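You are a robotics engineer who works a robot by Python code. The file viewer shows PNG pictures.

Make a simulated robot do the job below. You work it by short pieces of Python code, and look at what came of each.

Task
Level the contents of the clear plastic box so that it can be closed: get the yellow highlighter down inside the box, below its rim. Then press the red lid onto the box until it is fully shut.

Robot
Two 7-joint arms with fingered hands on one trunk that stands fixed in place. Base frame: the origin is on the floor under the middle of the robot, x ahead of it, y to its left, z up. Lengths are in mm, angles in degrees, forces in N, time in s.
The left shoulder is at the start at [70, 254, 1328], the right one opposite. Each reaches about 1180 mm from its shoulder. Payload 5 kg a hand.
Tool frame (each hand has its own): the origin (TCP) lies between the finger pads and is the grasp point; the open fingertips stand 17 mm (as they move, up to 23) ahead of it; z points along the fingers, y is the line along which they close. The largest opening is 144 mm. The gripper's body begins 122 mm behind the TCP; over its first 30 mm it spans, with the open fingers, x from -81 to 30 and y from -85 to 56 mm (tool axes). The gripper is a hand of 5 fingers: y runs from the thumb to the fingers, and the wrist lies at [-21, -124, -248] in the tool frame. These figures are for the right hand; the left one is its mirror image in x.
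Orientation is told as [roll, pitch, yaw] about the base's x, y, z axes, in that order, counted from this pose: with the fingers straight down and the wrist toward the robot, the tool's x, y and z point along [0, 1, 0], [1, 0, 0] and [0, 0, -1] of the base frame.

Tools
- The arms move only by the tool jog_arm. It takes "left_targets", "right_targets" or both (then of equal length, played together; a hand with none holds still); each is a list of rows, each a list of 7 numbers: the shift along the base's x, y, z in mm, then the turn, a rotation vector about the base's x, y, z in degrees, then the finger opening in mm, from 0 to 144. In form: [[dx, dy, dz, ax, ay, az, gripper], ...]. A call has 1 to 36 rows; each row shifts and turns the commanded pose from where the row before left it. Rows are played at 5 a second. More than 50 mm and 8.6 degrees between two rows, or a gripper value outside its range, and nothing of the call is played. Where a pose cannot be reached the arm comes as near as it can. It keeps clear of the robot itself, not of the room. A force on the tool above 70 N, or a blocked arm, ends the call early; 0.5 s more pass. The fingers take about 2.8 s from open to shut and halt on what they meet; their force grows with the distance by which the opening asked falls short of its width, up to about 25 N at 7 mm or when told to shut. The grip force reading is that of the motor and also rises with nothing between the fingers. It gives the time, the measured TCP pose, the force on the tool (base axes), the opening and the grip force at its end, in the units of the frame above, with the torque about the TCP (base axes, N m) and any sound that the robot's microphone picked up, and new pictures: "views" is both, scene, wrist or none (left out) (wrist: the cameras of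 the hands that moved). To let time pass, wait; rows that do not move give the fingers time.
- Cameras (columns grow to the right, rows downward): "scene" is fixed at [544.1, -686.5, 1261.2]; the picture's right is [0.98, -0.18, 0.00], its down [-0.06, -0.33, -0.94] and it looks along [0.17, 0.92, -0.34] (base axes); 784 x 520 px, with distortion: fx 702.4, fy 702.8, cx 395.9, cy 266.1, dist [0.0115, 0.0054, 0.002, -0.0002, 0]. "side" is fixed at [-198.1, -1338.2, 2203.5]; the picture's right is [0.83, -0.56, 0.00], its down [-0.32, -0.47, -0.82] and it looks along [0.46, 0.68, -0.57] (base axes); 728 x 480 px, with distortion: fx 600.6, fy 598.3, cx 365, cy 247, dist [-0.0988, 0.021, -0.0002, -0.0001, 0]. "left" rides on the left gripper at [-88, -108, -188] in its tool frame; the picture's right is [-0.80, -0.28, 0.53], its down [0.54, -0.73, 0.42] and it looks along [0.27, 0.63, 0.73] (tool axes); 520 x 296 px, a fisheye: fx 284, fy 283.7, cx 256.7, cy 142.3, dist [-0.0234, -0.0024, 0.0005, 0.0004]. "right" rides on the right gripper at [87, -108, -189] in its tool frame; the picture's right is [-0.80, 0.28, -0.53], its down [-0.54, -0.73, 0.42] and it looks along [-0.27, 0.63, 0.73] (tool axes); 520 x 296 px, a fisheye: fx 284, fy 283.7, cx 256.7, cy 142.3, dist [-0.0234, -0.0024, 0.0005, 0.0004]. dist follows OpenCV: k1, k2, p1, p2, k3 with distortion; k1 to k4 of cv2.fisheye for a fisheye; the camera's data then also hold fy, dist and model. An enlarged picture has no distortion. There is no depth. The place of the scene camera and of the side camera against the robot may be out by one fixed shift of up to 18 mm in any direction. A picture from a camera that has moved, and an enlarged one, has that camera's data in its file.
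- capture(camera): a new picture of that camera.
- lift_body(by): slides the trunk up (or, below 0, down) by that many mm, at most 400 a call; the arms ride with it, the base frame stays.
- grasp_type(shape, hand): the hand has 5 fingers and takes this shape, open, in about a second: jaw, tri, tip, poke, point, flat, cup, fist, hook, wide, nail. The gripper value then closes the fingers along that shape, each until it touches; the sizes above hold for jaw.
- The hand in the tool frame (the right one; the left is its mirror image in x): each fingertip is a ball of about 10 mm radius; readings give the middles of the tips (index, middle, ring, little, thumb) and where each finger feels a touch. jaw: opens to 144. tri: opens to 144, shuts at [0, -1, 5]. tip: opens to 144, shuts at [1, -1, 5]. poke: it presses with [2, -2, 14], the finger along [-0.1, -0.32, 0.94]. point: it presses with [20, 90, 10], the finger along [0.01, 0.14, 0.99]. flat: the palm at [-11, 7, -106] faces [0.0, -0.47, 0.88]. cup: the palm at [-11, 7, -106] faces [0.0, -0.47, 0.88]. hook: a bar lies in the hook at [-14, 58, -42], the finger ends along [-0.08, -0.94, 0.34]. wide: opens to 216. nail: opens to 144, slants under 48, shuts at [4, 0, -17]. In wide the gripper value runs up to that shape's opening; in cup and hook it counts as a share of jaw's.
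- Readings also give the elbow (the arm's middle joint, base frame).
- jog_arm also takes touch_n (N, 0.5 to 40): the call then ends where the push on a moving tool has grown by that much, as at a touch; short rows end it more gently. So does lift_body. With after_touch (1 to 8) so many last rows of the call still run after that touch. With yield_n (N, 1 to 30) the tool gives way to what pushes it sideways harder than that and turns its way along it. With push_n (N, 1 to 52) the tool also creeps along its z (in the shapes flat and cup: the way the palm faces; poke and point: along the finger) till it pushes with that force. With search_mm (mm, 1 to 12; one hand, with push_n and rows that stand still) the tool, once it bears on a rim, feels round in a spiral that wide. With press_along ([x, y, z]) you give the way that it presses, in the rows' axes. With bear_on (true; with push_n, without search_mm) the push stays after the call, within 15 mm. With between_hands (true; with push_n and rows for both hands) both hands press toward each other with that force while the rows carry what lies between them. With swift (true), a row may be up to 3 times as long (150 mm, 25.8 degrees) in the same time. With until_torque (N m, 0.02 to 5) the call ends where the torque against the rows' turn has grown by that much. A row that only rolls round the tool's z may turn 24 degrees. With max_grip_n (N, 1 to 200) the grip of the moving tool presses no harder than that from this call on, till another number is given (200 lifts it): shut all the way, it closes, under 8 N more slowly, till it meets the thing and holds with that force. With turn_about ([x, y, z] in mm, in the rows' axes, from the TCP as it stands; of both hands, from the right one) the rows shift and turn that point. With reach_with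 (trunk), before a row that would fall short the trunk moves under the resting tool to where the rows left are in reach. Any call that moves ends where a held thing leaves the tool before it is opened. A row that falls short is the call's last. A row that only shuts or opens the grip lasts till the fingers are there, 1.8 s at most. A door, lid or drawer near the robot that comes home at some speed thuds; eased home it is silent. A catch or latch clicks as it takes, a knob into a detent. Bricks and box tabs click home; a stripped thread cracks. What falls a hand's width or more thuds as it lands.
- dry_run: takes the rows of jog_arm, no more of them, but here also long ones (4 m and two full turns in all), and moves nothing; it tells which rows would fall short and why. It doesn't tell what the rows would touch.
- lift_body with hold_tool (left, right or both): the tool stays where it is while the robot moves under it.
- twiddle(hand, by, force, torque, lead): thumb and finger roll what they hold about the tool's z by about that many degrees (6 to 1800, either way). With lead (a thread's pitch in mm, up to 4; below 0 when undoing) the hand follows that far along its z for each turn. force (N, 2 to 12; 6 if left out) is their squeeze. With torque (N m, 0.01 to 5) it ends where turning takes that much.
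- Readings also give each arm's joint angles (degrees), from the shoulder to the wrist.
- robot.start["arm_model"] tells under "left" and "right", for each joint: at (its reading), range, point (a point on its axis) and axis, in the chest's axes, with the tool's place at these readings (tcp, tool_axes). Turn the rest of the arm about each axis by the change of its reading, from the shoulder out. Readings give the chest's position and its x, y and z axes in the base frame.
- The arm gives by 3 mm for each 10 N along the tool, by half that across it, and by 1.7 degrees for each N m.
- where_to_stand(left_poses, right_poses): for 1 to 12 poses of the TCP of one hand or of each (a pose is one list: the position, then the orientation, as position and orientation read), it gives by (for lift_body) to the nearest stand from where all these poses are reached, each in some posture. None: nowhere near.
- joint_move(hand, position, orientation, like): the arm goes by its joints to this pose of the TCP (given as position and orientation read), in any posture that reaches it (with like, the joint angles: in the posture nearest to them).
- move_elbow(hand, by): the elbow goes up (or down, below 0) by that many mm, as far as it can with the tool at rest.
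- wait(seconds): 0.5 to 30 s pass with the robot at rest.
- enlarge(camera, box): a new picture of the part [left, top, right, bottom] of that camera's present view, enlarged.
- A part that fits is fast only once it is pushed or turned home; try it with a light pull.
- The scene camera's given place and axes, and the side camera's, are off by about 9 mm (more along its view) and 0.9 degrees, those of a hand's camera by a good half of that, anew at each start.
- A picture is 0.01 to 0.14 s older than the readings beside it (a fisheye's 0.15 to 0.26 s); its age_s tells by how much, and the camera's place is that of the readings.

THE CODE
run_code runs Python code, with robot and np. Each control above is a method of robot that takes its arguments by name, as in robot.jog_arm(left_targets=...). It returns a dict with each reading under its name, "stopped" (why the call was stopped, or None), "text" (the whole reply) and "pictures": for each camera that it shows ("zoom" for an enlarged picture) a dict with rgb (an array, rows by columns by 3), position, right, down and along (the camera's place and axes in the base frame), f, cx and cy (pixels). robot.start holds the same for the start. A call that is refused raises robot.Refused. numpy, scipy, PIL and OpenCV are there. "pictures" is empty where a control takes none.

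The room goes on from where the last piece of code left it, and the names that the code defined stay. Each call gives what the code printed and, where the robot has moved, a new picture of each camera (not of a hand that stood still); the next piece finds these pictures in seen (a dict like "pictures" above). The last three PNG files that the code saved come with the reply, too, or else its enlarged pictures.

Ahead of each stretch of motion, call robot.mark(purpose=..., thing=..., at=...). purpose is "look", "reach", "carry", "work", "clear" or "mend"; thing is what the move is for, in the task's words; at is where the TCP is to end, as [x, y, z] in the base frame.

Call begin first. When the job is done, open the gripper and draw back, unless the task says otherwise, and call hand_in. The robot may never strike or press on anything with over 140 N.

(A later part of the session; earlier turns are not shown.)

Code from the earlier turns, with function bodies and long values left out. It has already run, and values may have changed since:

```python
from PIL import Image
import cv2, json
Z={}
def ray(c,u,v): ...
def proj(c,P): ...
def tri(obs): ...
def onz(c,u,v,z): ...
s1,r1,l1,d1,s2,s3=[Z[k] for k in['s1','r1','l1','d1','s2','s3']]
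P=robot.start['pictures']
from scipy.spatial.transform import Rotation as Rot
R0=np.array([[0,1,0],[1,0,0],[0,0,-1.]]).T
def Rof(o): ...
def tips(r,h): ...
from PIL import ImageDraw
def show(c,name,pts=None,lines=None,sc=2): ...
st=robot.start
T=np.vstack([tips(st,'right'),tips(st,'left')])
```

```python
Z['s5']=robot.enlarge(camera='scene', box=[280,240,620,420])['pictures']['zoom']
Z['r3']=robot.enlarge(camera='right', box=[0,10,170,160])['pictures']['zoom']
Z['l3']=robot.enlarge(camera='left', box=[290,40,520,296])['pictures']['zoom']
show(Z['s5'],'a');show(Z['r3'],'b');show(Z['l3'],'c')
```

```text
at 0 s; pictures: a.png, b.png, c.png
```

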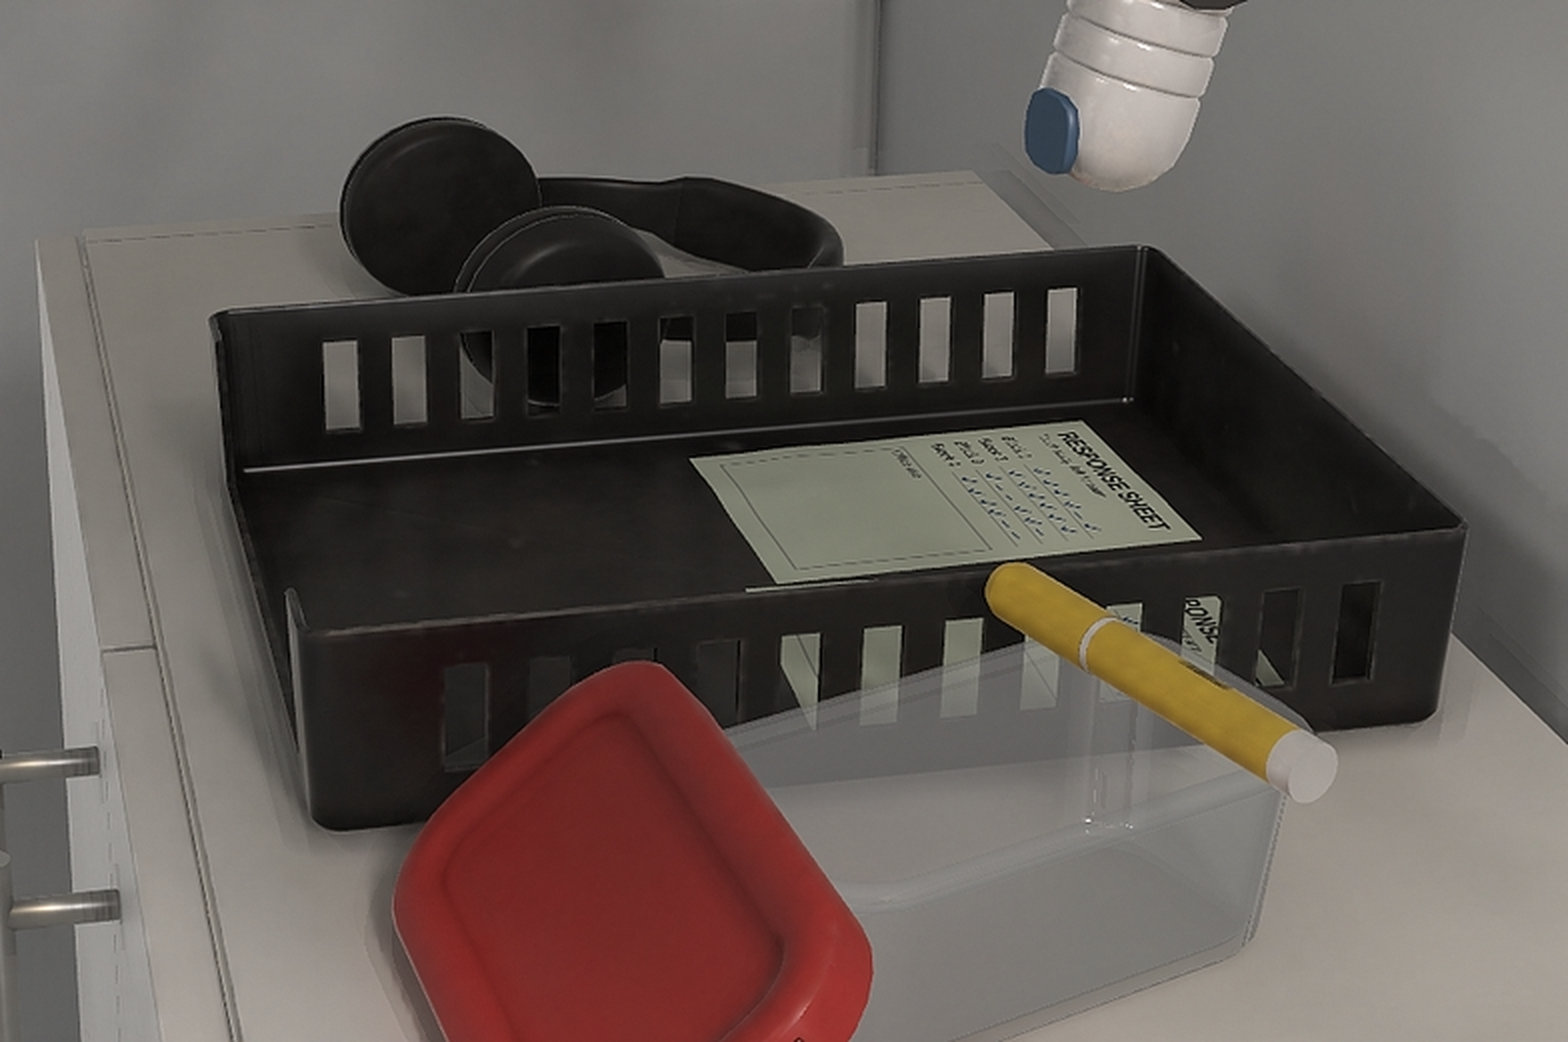

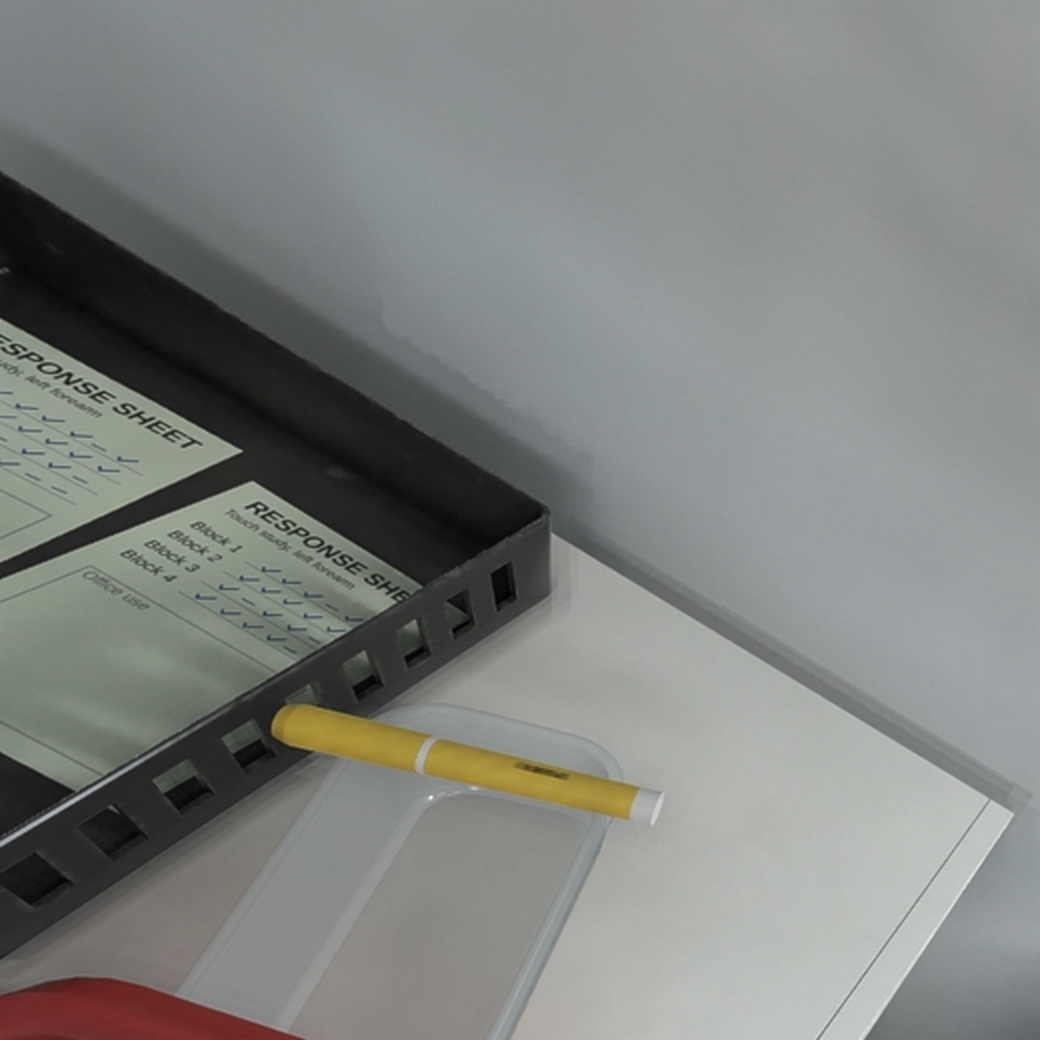

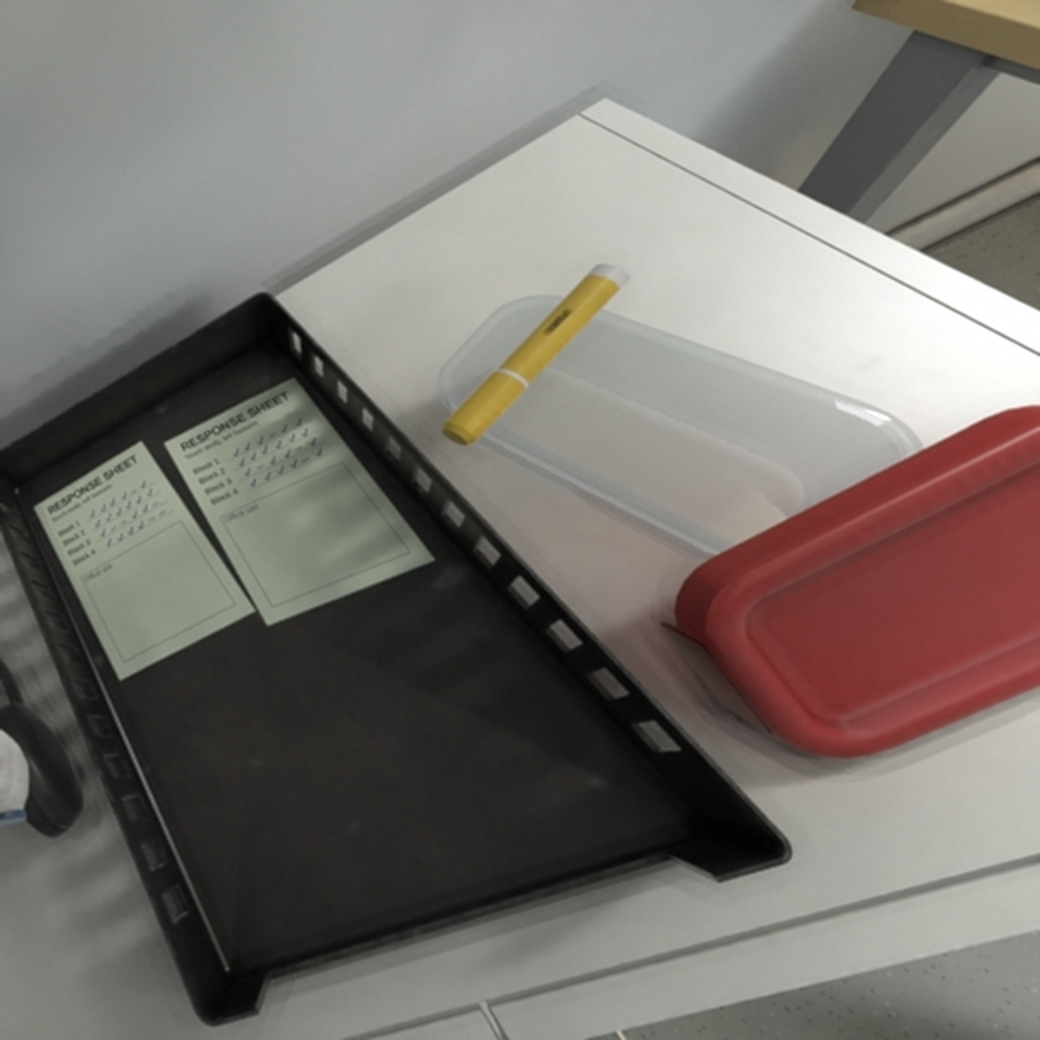

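```python
from scipy.optimize import least_squares
CAMOF={'s':'scene','r':'right','l':'left','d':'side'}
def corr(c,p):
    B=np.stack([c['right'],c['down'],c['along']],1)
    U,_,Vt=np.linalg.svd(B);B=U@Vt
    B2=B@Rot.from_rotvec(np.radians(p[3:6])).as_matrix()
    d=dict(c);d['position']=c['position']+B@p[:3];d['right'],d['down'],d['along']=B2.T
    return d
Z['s0']=P['scene'];Z['r0']=P['right'];Z['l0']=P['left'];Z['d0']=P['side']
def h2(k,u,v): return (k,(u+.5)/2-.5,(v+.5)/2-.5)
free={
'A1':[h2('s5',1201,540),h2('r3',243,451),h2('l3',141,442),h2('d1',748,114),h2('d2',677,779)],
'A2':[h2('s5',1082,421),h2('l3',34,504),h2('d2',580,703)],
'A3':[h2('s5',690,459),h2('l3',120,680),h2('d1',317,116),h2('d2',391,779)],
'A4':[h2('s5',778,583),h2('l3',254,610),h2('d1',463,235),h2('d2',482,859)],
'B2':[h2('r3',253,481),h2('l3',164,441),h2('d1',749,140),h2('d2',677,796)],
'B3':[h2('s5',745,590),h2('l3',267,625),h2('d1',440,248),h2('d2',472,869)],
'C1':[h2('r3',1013,814),h2('l3',604,97),('s0',738,492)],
'C2':[h2('r3',990,799),h2('l3',580,113),h2('d1',1440,563)],
'C3':[h2('s5',973,170),h2('d2',413,486)],
'C4':[h2('s5',156,647),h2('l3',485,1002)],
'white':[h2('s2',1183,478),h2('r3',657,808),h2('l3',611,274)],
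'ring':[h2('s2',815,257),h2('r3',426,756),h2('l3',513,379),h2('d1',803,309)],
'tab':[h2('s3',1104,738),('r1',331,323),h2('d1',788,680)],
}
known=[(T[4],h2('s4',580,918)),(T[0],h2('s4',1348,862)),(T[1],h2('s4',1432,905)),(T[2],h2('s4',1530,910)),(T[9],h2('s4',92,487)),(T[5],h2('s4',515,478)),
(T[9],h2('d2',312,399)),(T[5],h2('d2',560,329)),(T[0],h2('d2',1139,786)),(T[1],h2('d2',1175,813)),(T[2],h2('d2',1212,826)),
(T[0],h2('r2',216,459)),(T[1],h2('r2',386,574)),(T[2],h2('r2',577,656)),
(T[5],h2('l2',845,471)),(T[6],h2('l2',682,587)),(T[7],h2('l2',495,664))]
cams='srld'
def perp(c,u,v,X):
    o,d=ray(c,u,v);w=X-o;e=w-d*(w@d)
    a=np.cross(d,c['down']);a/=np.linalg.norm(a);b=np.cross(d,a)
    return np.array([e@a,e@b])
def BA(verbose=True):
    names=list(free)
    x0=np.concatenate([np.zeros(24)]+[tri([(Z[k],u,v) for k,u,v in free[n]])[0] for n in names])
    def res(x,ret=False):
        cp={k:x[6*i:6*i+6] for i,k in enumerate(cams)};cc={}
        def C(k):
            if k not in cc: cc[k]=corr(Z[k],cp[k[0]])
            return cc[k]
        r=[];X={n:x[24+3*i:27+3*i] for i,n in enumerate(names)};info=[]
        for n in names:
            for k,u,v in free[n]:
                e=perp(C(k),u,v,X[n]);r+=list(e/(1.2 if k[0]=='d' or k[1:]=='0' else .7));info.append((n,k,e))
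        for Xk,(k,u,v) in known:
            e=perp(C(k),u,v,Xk);r+=list(e/1.0);info.append(('tip',k,e))
        for k in cams:
            s=np.array([12,12,15,.8,.8,.8]) if k in'sd' else np.array([4,4,5,.5,.5,.5])
            r+=list(cp[k]/s)
        for a in['C2','C3','C4']: r.append((X[a][2]-X['C1'][2])/.7)
        for a in['A2','A3','A4','B2','B3']: r.append((X[a][2]-X['A1'][2])/1.5)
        if ret: return cp,X,info
        return np.array(r)
    s=least_squares(res,x0,loss='soft_l1',f_scale=2)
    cp,X,info=res(s.x,True)
    if verbose:
        print(s.cost)
        for k in cp: print(k,np.round(cp[k],2).tolist())
        for n in X: print(n,X[n])
        print([(a,b,round(float(np.linalg.norm(e)),1)) for a,b,e in info])
        cov=np.linalg.inv(s.jac.T@s.jac);i=24+3*names.index('white');print('sd white',np.sqrt(np.diag(cov))[i:i+3])
    return cp,X
CP,X=BA()
```

```text
21.139016002900483
s [-4.11, 2.59, -4.91, 0.61, 0.32, 0.59]
r [4.2, -7.47, -0.83, 0.48, 0.55, 0.25]
l [3.41, -4.74, -0.73, -1.03, 0.43, -0.17]
d [-0.42, 6.27, -0.5, -0.57, -0.29, -0.32]
A1 [943.9 236.6 804.3]
A2 [941.2 340.6 804.9]
A3 [792.9 336.5 804.7]
A4 [796.8 232.1 804.9]
B2 [933.5 221.5 804.5]
B3 [785.5 229.9 804.4]
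C1 [ 998.2 -159.   799.7]
C2 [ 997.7 -142.   799.8]
C3 [998.9 640.2 800. ]
C4 [596.3 238.3 799.7]
white [861.7 -29.1 868.6]
ring [834.2  44.7 870.6]
tab [725.1 -97.  840.3]
[('A1', 's5', 0.4), ('A1', 'r3', 0.4), ('A1', 'l3', 0.8), ('A1', 'd1', 0.3), ('A1', 'd2', 0.3), ('A2', 's5', 0.6), ('A2', 'l3', 1.0), ('A2', 'd2', 0.8), ('A3', 's5', 0.3), ('A3', 'l3', 0.5), ('A3', 'd1', 0.5), ('A3', 'd2', 0.7), ('A4', 's5', 0.2), ('A4', 'l3', 0.2), ('A4', 'd1', 1.5), ('A4', 'd2', 2.0), ('B2', 'r3', 0.5), ('B2', 'l3', 0.5), ('B2', 'd1', 0.1), ('B2', 'd2', 0.2), ('B3', 's5', 0.1), ('B3', 'l3', 0.2), ('B3', 'd1', 0.5), ('B3', 'd2', 0.5), ('C1', 'r3', 0.5), ('C1', 'l3', 0.3), ('C1', 's0', 0.6), ('C2', 'r3', 0.5), ('C2', 'l3', 0.4), ('C2', 'd1', 0.4), ('C3', 's5', 0.6), ('C3', 'd2', 1.0), ('C4', 's5', 0.4), ('C4', 'l3', 0.4), ('white', 's2', 0.1), ('white', 'r3', 0.3), ('white', 'l3', 0.4), ('ring', 's2', 0.4), ('ring', 'r3', 0.2), ('ring', 'l3', 0.5), ('ring', 'd1', 1.4), ('tab', 's3', 0.0), ('tab', 'r1', 0.0), ('tab', 'd1', 0.1), ('tip', 's4', 1.2), ('tip', 's4', 0.5), ('tip', 's4', 0.6), ('tip', 's4', 0.6), ('tip', 's4', 1.3), ('tip', 's4', 0.6), ('tip', 'd2', 0.7), ('tip', 'd2', 1.1), ('tip', 'd2', 0.6), ('tip', 'd2', 0.2), ('tip', 'd2', 0.8), ('tip', 'r2', 0.4), ('tip', 'r2', 0.5), ('tip', 'r2', 0.5), ('tip', 'l2', 0.6), ('tip', 'l2', 0.5), ('tip', 'l2', 0.6)]
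sd white [1.  0.9 1.2]
at 0 s; pictures: none, as the robot has not moved
```

```python
def C(k): return corr(Z[k],CP[k[0]])
def rect(c,O,ex,ey,xr,yr,res=0.25,gain=None):
    # picture: columns along ex, rows along ey
    xs=np.arange(xr[0],xr[1],res);ys=np.arange(yr[0],yr[1],res)
    G=np.array(O,float)+xs[None,:,None]*np.array(ex,float)+ys[:,None,None]*np.array(ey,float)
    q=proj(c,G.reshape(-1,3)).reshape(len(ys),len(xs),2).astype(np.float32)
    im=cv2.remap(c['rgb'],q[...,0],q[...,1],cv2.INTER_CUBIC)
    if gain: im=np.clip((im.astype(float)-gain[0])*255/(gain[1]-gain[0]),0,255).astype(np.uint8)
    return im
def topview(c,z,name,xr=(640,900),yr=(-130,130),res=.25,gain=None):
    im=Image.fromarray(rect(c,[0,0,z],[1,0,0],[0,-1,0],xr,(-yr[1],-yr[0]),res,gain));d=ImageDraw.Draw(im)
    for x in range(int(np.ceil(xr[0]/20))*20,int(xr[1]),20):
        for y in range(int(np.ceil(yr[0]/20))*20,int(yr[1]),20):
            u=(x-xr[0])/res;v=(yr[1]-y)/res;d.line([u-2,v,u+2,v],fill=(0,255,0));d.line([u,v-2,u,v+2],fill=(0,255,0))
        d.text(((x-xr[0])/res-8,2),str(x),fill=(0,255,0))
    for y in range(int(np.ceil(yr[0]/20))*20,int(yr[1]),20): d.text((2,(yr[1]-y)/res-5),str(y),fill=(0,255,0))
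    im.save(name+'.png')
Z['r4']=robot.enlarge(camera='right', box=[0,105,85,215])['pictures']['zoom']
Z['l4']=robot.enlarge(camera='left', box=[435,95,520,200])['pictures']['zoom']
print(tri([(C('s2'),650/2,160/2),(C('r3'),284/2,724/2),(C('l3'),459/2,433/2),(C('d1'),718/2,268/2)]))
topview(C('s1'),861,'a',gain=(20,180));topview(C('r4'),861,'b',gain=(90,200));topview(C('l4'),861,'c',gain=(100,220))
```

```text
(array([821. ,  83.8, 870.4]), [0.9, 0.8, 0.7, 0.8])
at 0 s; pictures: a.png, b.png, c.png
```

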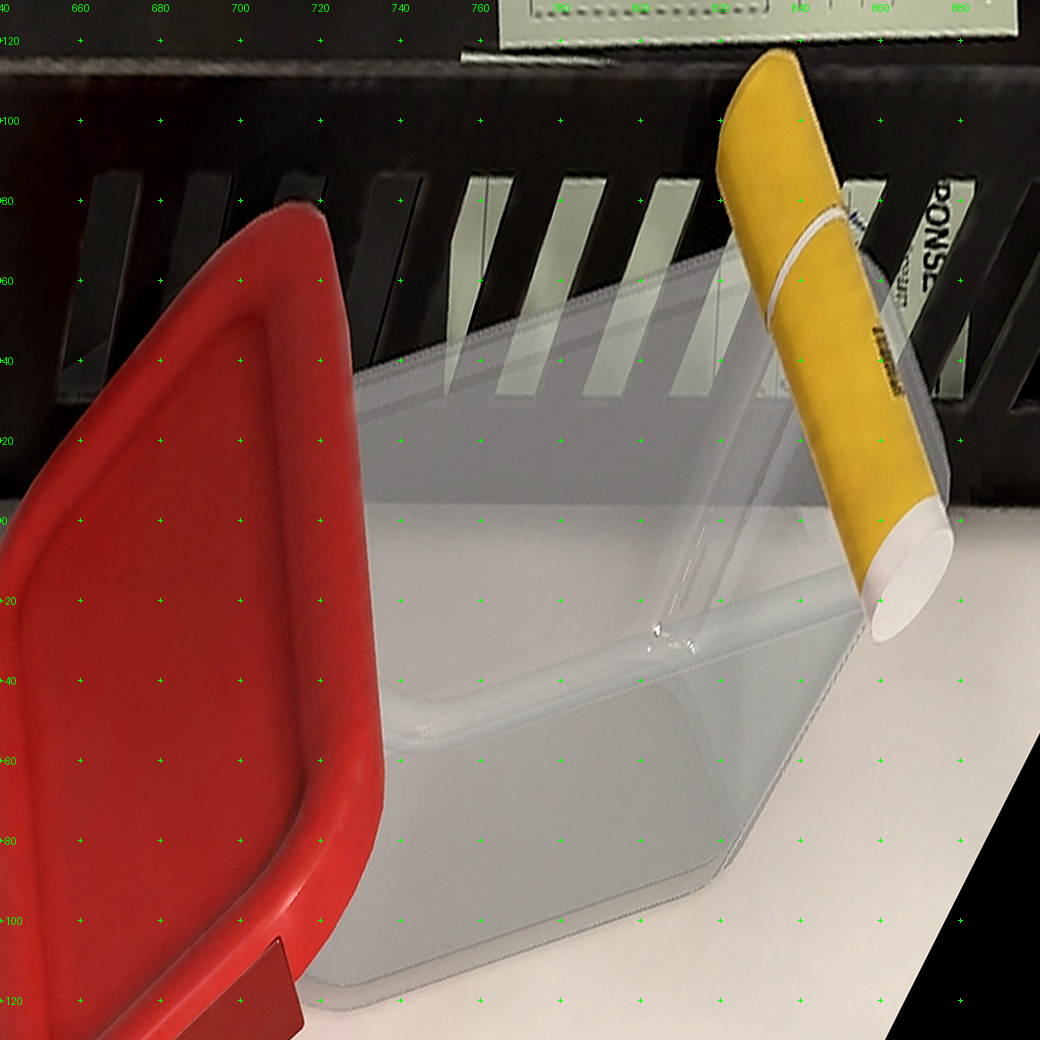

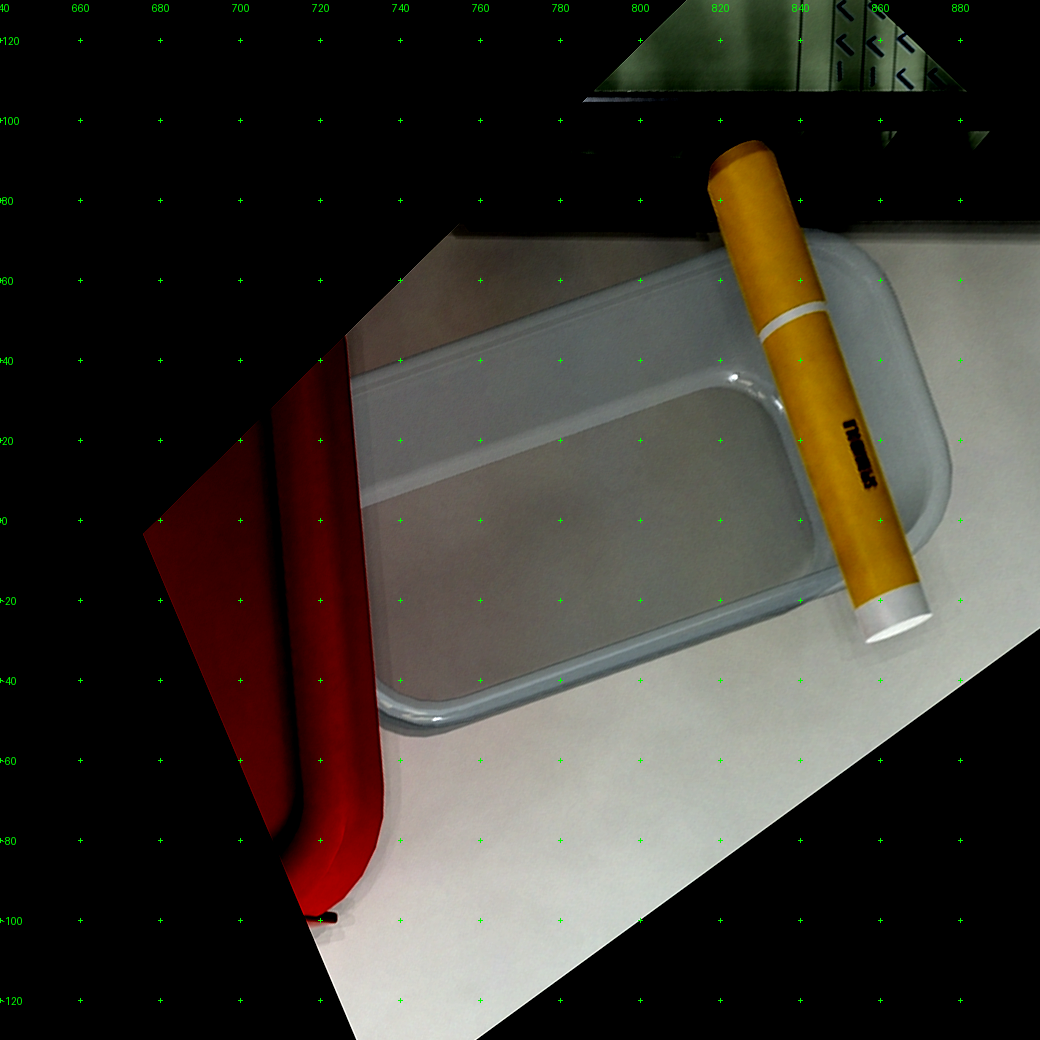

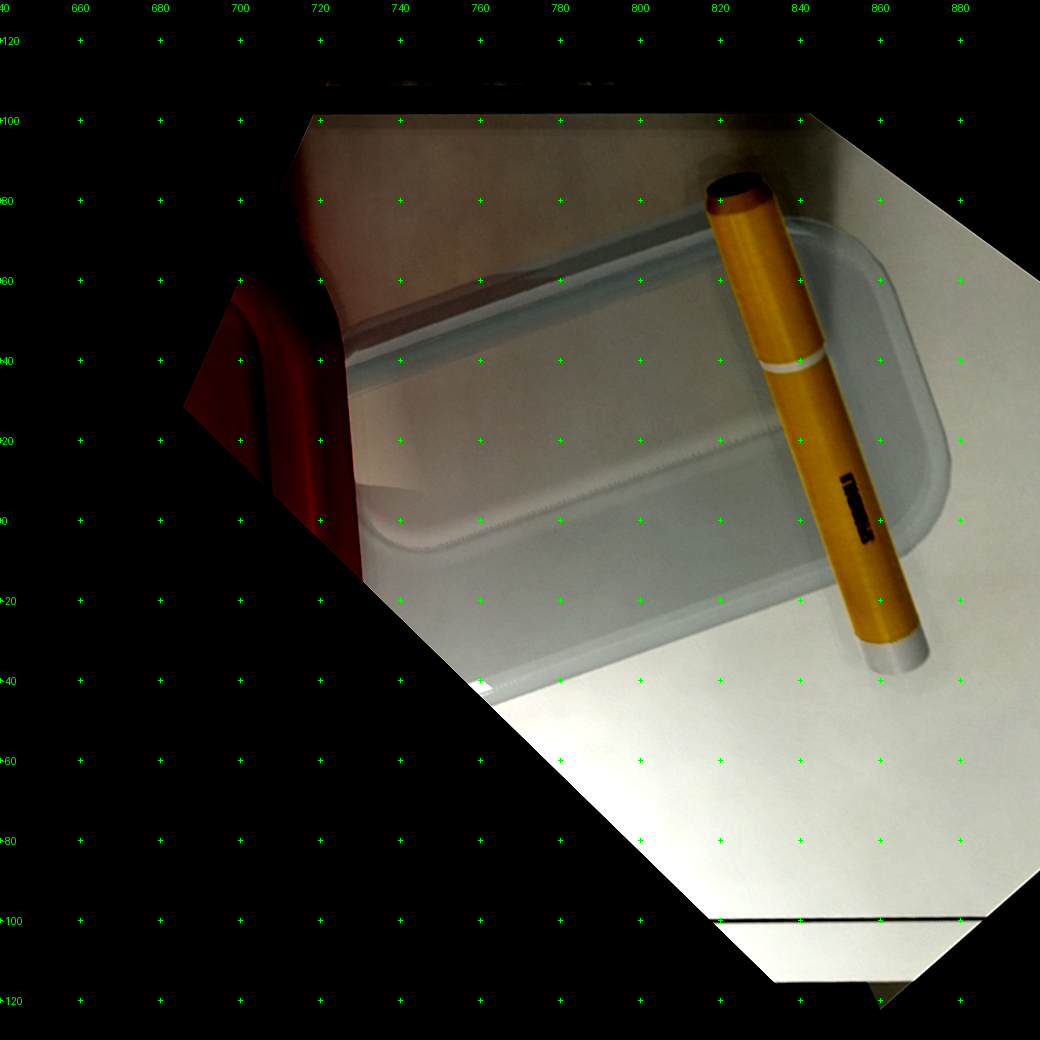

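```python
def planeview(c,O,ex,ey,name,xr=(-110,110),yr=(-70,70),res=.15,gain=None,step=10,lines=None):
    im=Image.fromarray(rect(c,O,ex,-np.array(ey),xr,(-yr[1],-yr[0]),res,gain));d=ImageDraw.Draw(im)
    for x in range(int(np.ceil(xr[0]/step))*step,int(xr[1]),step):
        for y in range(int(np.ceil(yr[0]/step))*step,int(yr[1]),step):
            u=(x-xr[0])/res;v=(yr[1]-y)/res;d.line([u-1,v,u+1,v],fill=(0,255,0));d.line([u,v-1,u,v+1],fill=(0,255,0))
        d.text(((x-xr[0])/res-8,2),str(x),fill=(0,255,0))
    for y in range(int(np.ceil(yr[0]/step))*step,int(yr[1]),step): d.text((2,(yr[1]-y)/res-5),str(y),fill=(0,255,0))
    if lines is not None:
        for L in lines: d.line([((x-xr[0])/res,(yr[1]-y)/res) for x,y in L],fill=(0,255,255))
    if name: im.save(name+'.png')
    return im
a=np.radians(19);bu=np.array([np.cos(a),np.sin(a),0]);bv=np.array([-np.sin(a),np.cos(a),0])
O=np.array([797,12.8,861])
planeview(C('r1'),O,bu,bv,'a',gain=(90,200));planeview(C('l1'),O,bu,bv,'b',gain=(100,220));planeview(C('s1'),[797,12.8,800],bu,bv,'c',gain=(80,180))
```

```text
at 0 s; pictures: a.png, b.png, c.png
```

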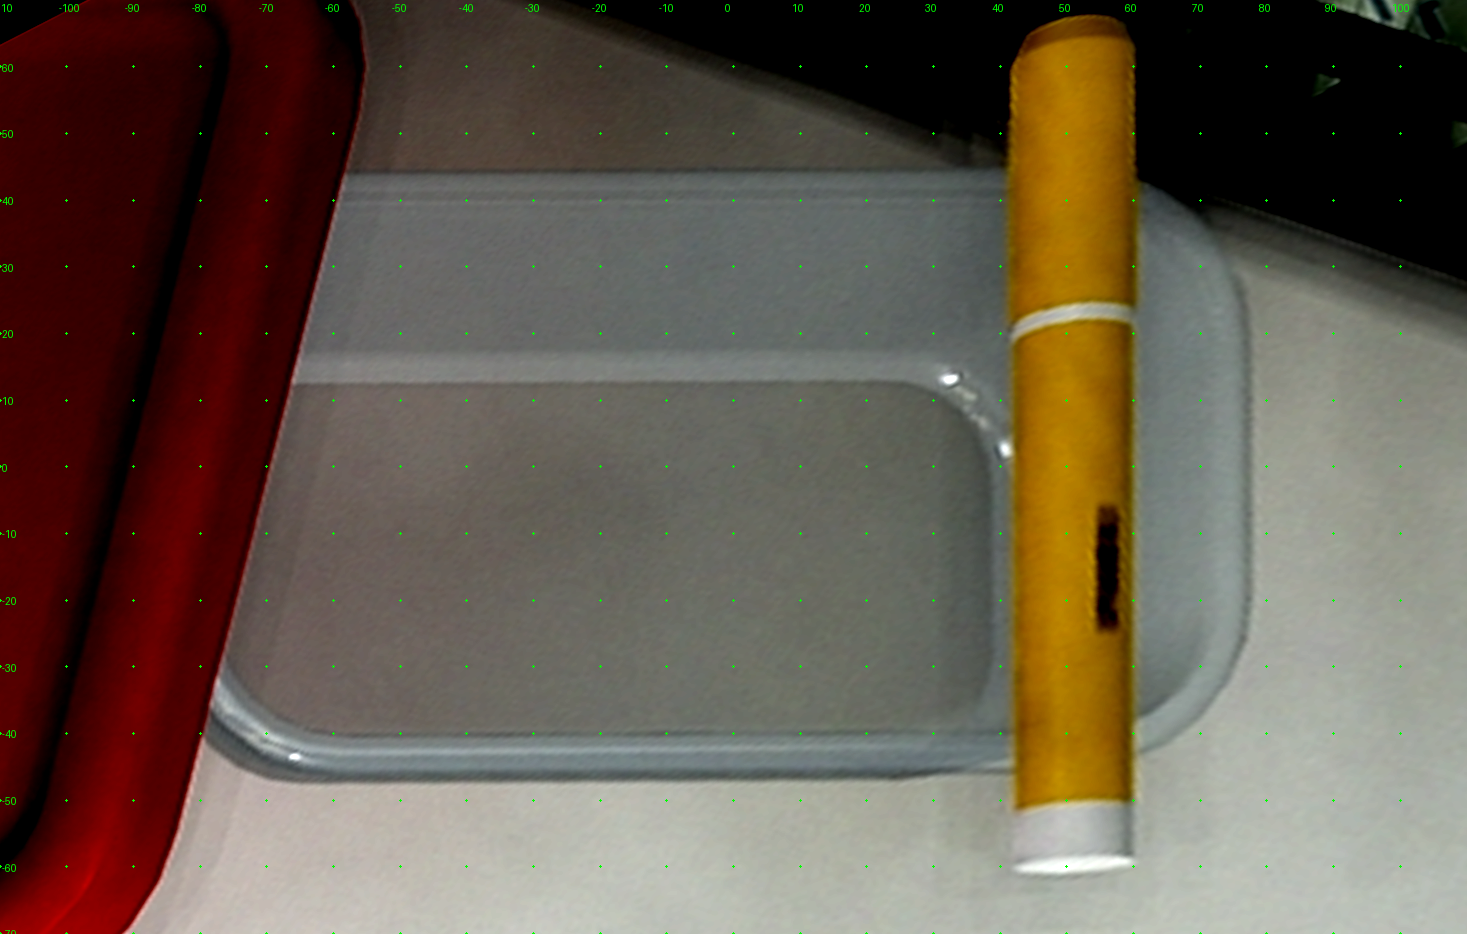

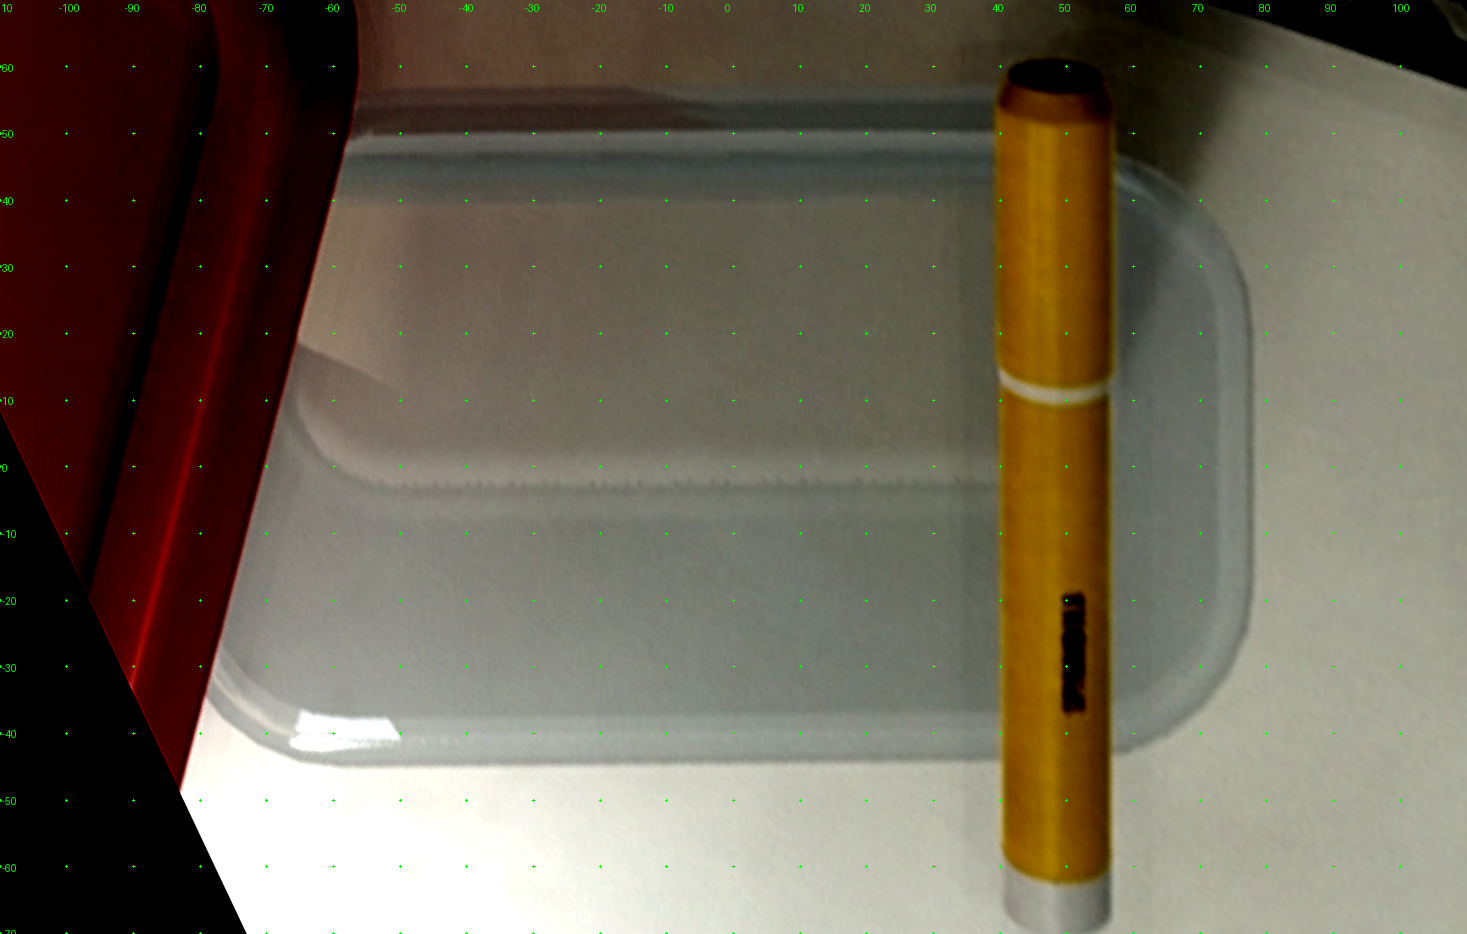

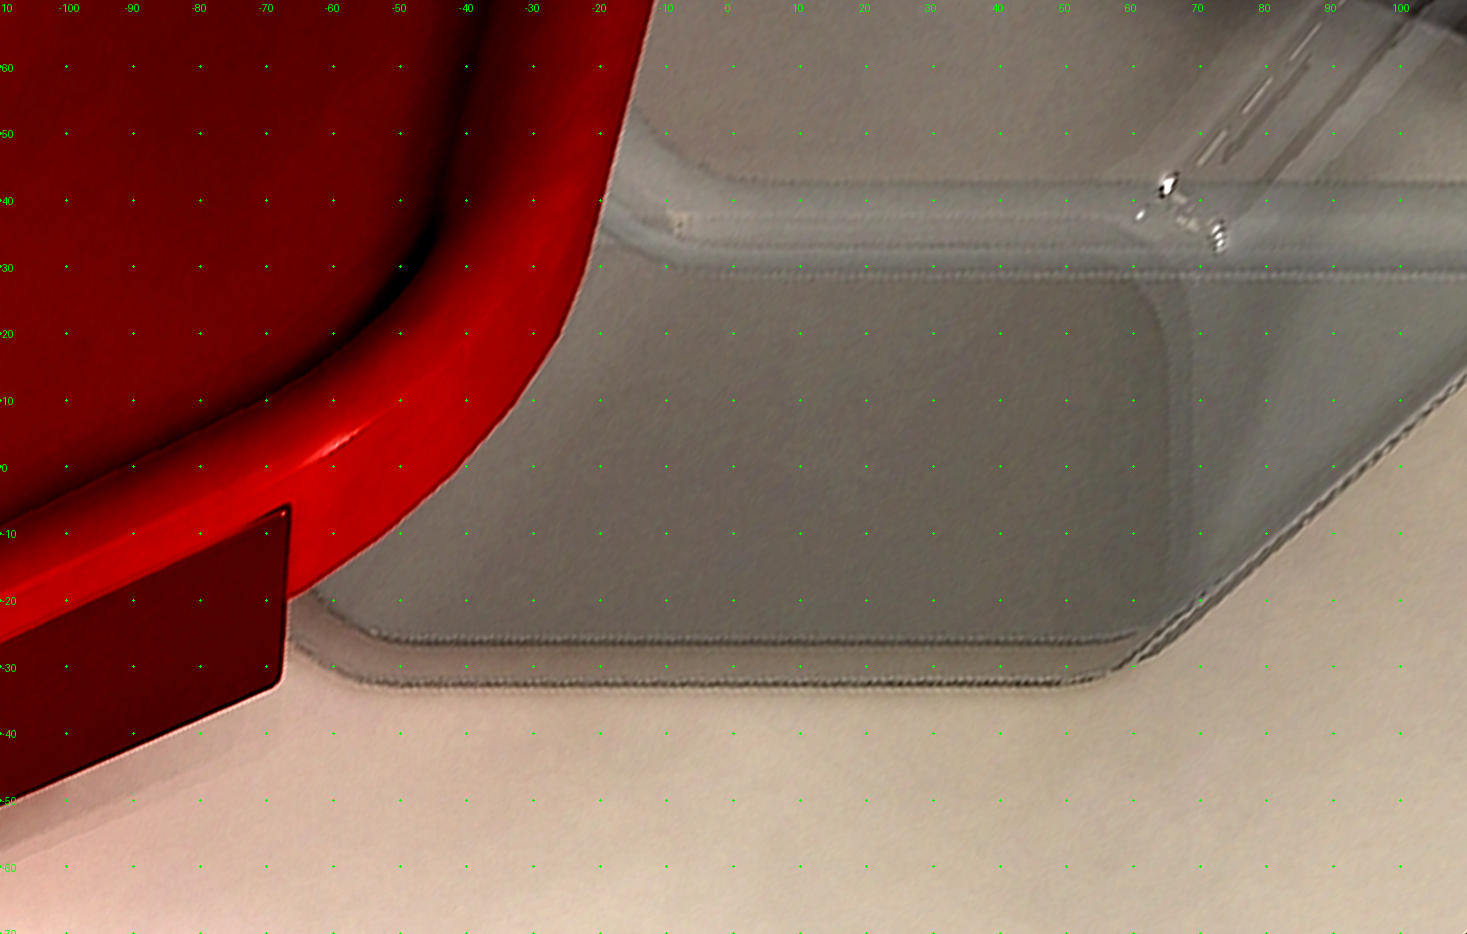

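```python
from scipy.spatial import ConvexHull
def redmask(c):
    a=c['rgb'].astype(float);r,g,b=a[...,0],a[...,1],a[...,2]
    m=((r>1.65*g)&(r>1.55*b)&(r>35)).astype(np.uint8)
    m=cv2.morphologyEx(m,cv2.MORPH_OPEN,np.ones((3,3),np.uint8))
    n,lab,stt,_=cv2.connectedComponentsWithStats(m)
    return (lab==1+np.argmax(stt[1:,4])).astype(np.uint8)
def contour(c,excl=[],step=4):
    m=redmask(c);cs,_=cv2.findContours(m,cv2.RETR_EXTERNAL,cv2.CHAIN_APPROX_NONE);p=max(cs,key=len)[:,0,:].astype(float)[::step]
    h,w=m.shape;ok=(p[:,0]>3)&(p[:,1]>3)&(p[:,0]<w-4)&(p[:,1]<h-4)
    for poly in excl:
        ok&=np.array([cv2.pointPolygonTest(np.array(poly,np.float32),(float(x),float(y)),False)<0 for x,y in p])
    return p[ok]
def rrect(a,b,r,n=8):
    out=[]
    for k,(sx,sy) in enumerate([(1,1),(-1,1),(-1,-1),(1,-1)]):
        t=np.linspace(0,np.pi/2,n)+k*np.pi/2
        out.append(np.stack([sx*(a-r)+r*np.cos(t),sy*(b-r)+r*np.sin(t)],1))
    return np.vstack(out)
def lidpts(s):
    a,b,r,h,e=s
    L=[np.c_[rrect(a,b,r),np.zeros(32)]]
    for t in np.linspace(0,np.pi/2,5):
        d=e*(1-np.cos(t));L.append(np.c_[rrect(a-d,b-d,r-d),np.full(32,h-e+e*np.sin(t))])
    return np.vstack(L)
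def sdist(q,p):
    H=ConvexHull(q);E=H.equations
    return (p@E[:,:2].T+E[:,2]).max(1)
def lidR(x): return Rot.from_euler('xyz',x[3:6],degrees=True).as_matrix()
obsL=[('s3',[[(365,445),(505,318),(560,360),(560,375),(425,500),(390,490)]]),('r1',[[(315,315),(340,315),(290,410),(270,410)]]),('l1',[[(280,345),(302,352),(375,435),(340,440),(290,390)]]),
('d1',[[(0,270),(230,325),(300,350),(345,380),(380,325),(400,330),(380,420),(0,420)]]),('l3',[[(325,305),(350,315),(392,368),(360,370)]])]
cont=[(C(k),contour(Z[k],e)) for k,e in obsL]
def fitlid(cont,x0,s0,fixs=False):
    def res(x):
        s=s0 if fixs else x[6:]
        W=lidpts(s)@lidR(x).T+x[:3];r=[]
        for c,p in cont:
            sc=((x[:3]-c['position'])@c['along'])/c['f']
            r.append((sdist(proj(c,W),p)+.5)*sc)
        return np.concatenate(r)
    s=least_squares(res,np.r_[x0] if fixs else np.r_[x0,s0],loss='soft_l1',f_scale=.5,diff_step=None,x_scale=1)
    return s.x,np.sqrt(np.mean(s.fun**2))
xl,e=fitlid(cont,[695,-12,832,-40,0,95],[85,49,25,18,6])
xl2,e2=fitlid(cont,[695,-12,832,40,0,-85],[85,49,25,18,6])
print(np.round(xl,2).tolist(),e,np.round(xl2,2).tolist(),e2)
print(lidR(xl).round(3).tolist())
W=lidpts(xl[6:])@lidR(xl).T+xl[:3];print(W.min(0),W.max(0))
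def rings(W): return [np.vstack([W[i*32:(i+1)*32],W[i*32]]) for i in (0,1,5)]
show(C('s3'),'a',lines=rings(W));show(C('r1'),'b',lines=rings(W));show(C('l1'),'c',lines=rings(W))
```

```text
[692.9, -14.62, 832.48, -39.69, -0.46, 94.86, 84.6, 48.58, 29.32, 15.99, 2.51] 2.5004793799374267 [692.9, -14.62, 832.48, 39.69, 0.46, -85.14, 84.6, 48.58, 29.32, 15.99, 2.51] 2.500479328038057
[[-0.085, -0.767, -0.636], [0.996, -0.06, -0.06], [0.008, -0.639, 0.77]]
[ 641.8 -100.9  801. ] [734.9  70.8 875.2]
at 0 s; pictures: a.png, b.png, c.png
```

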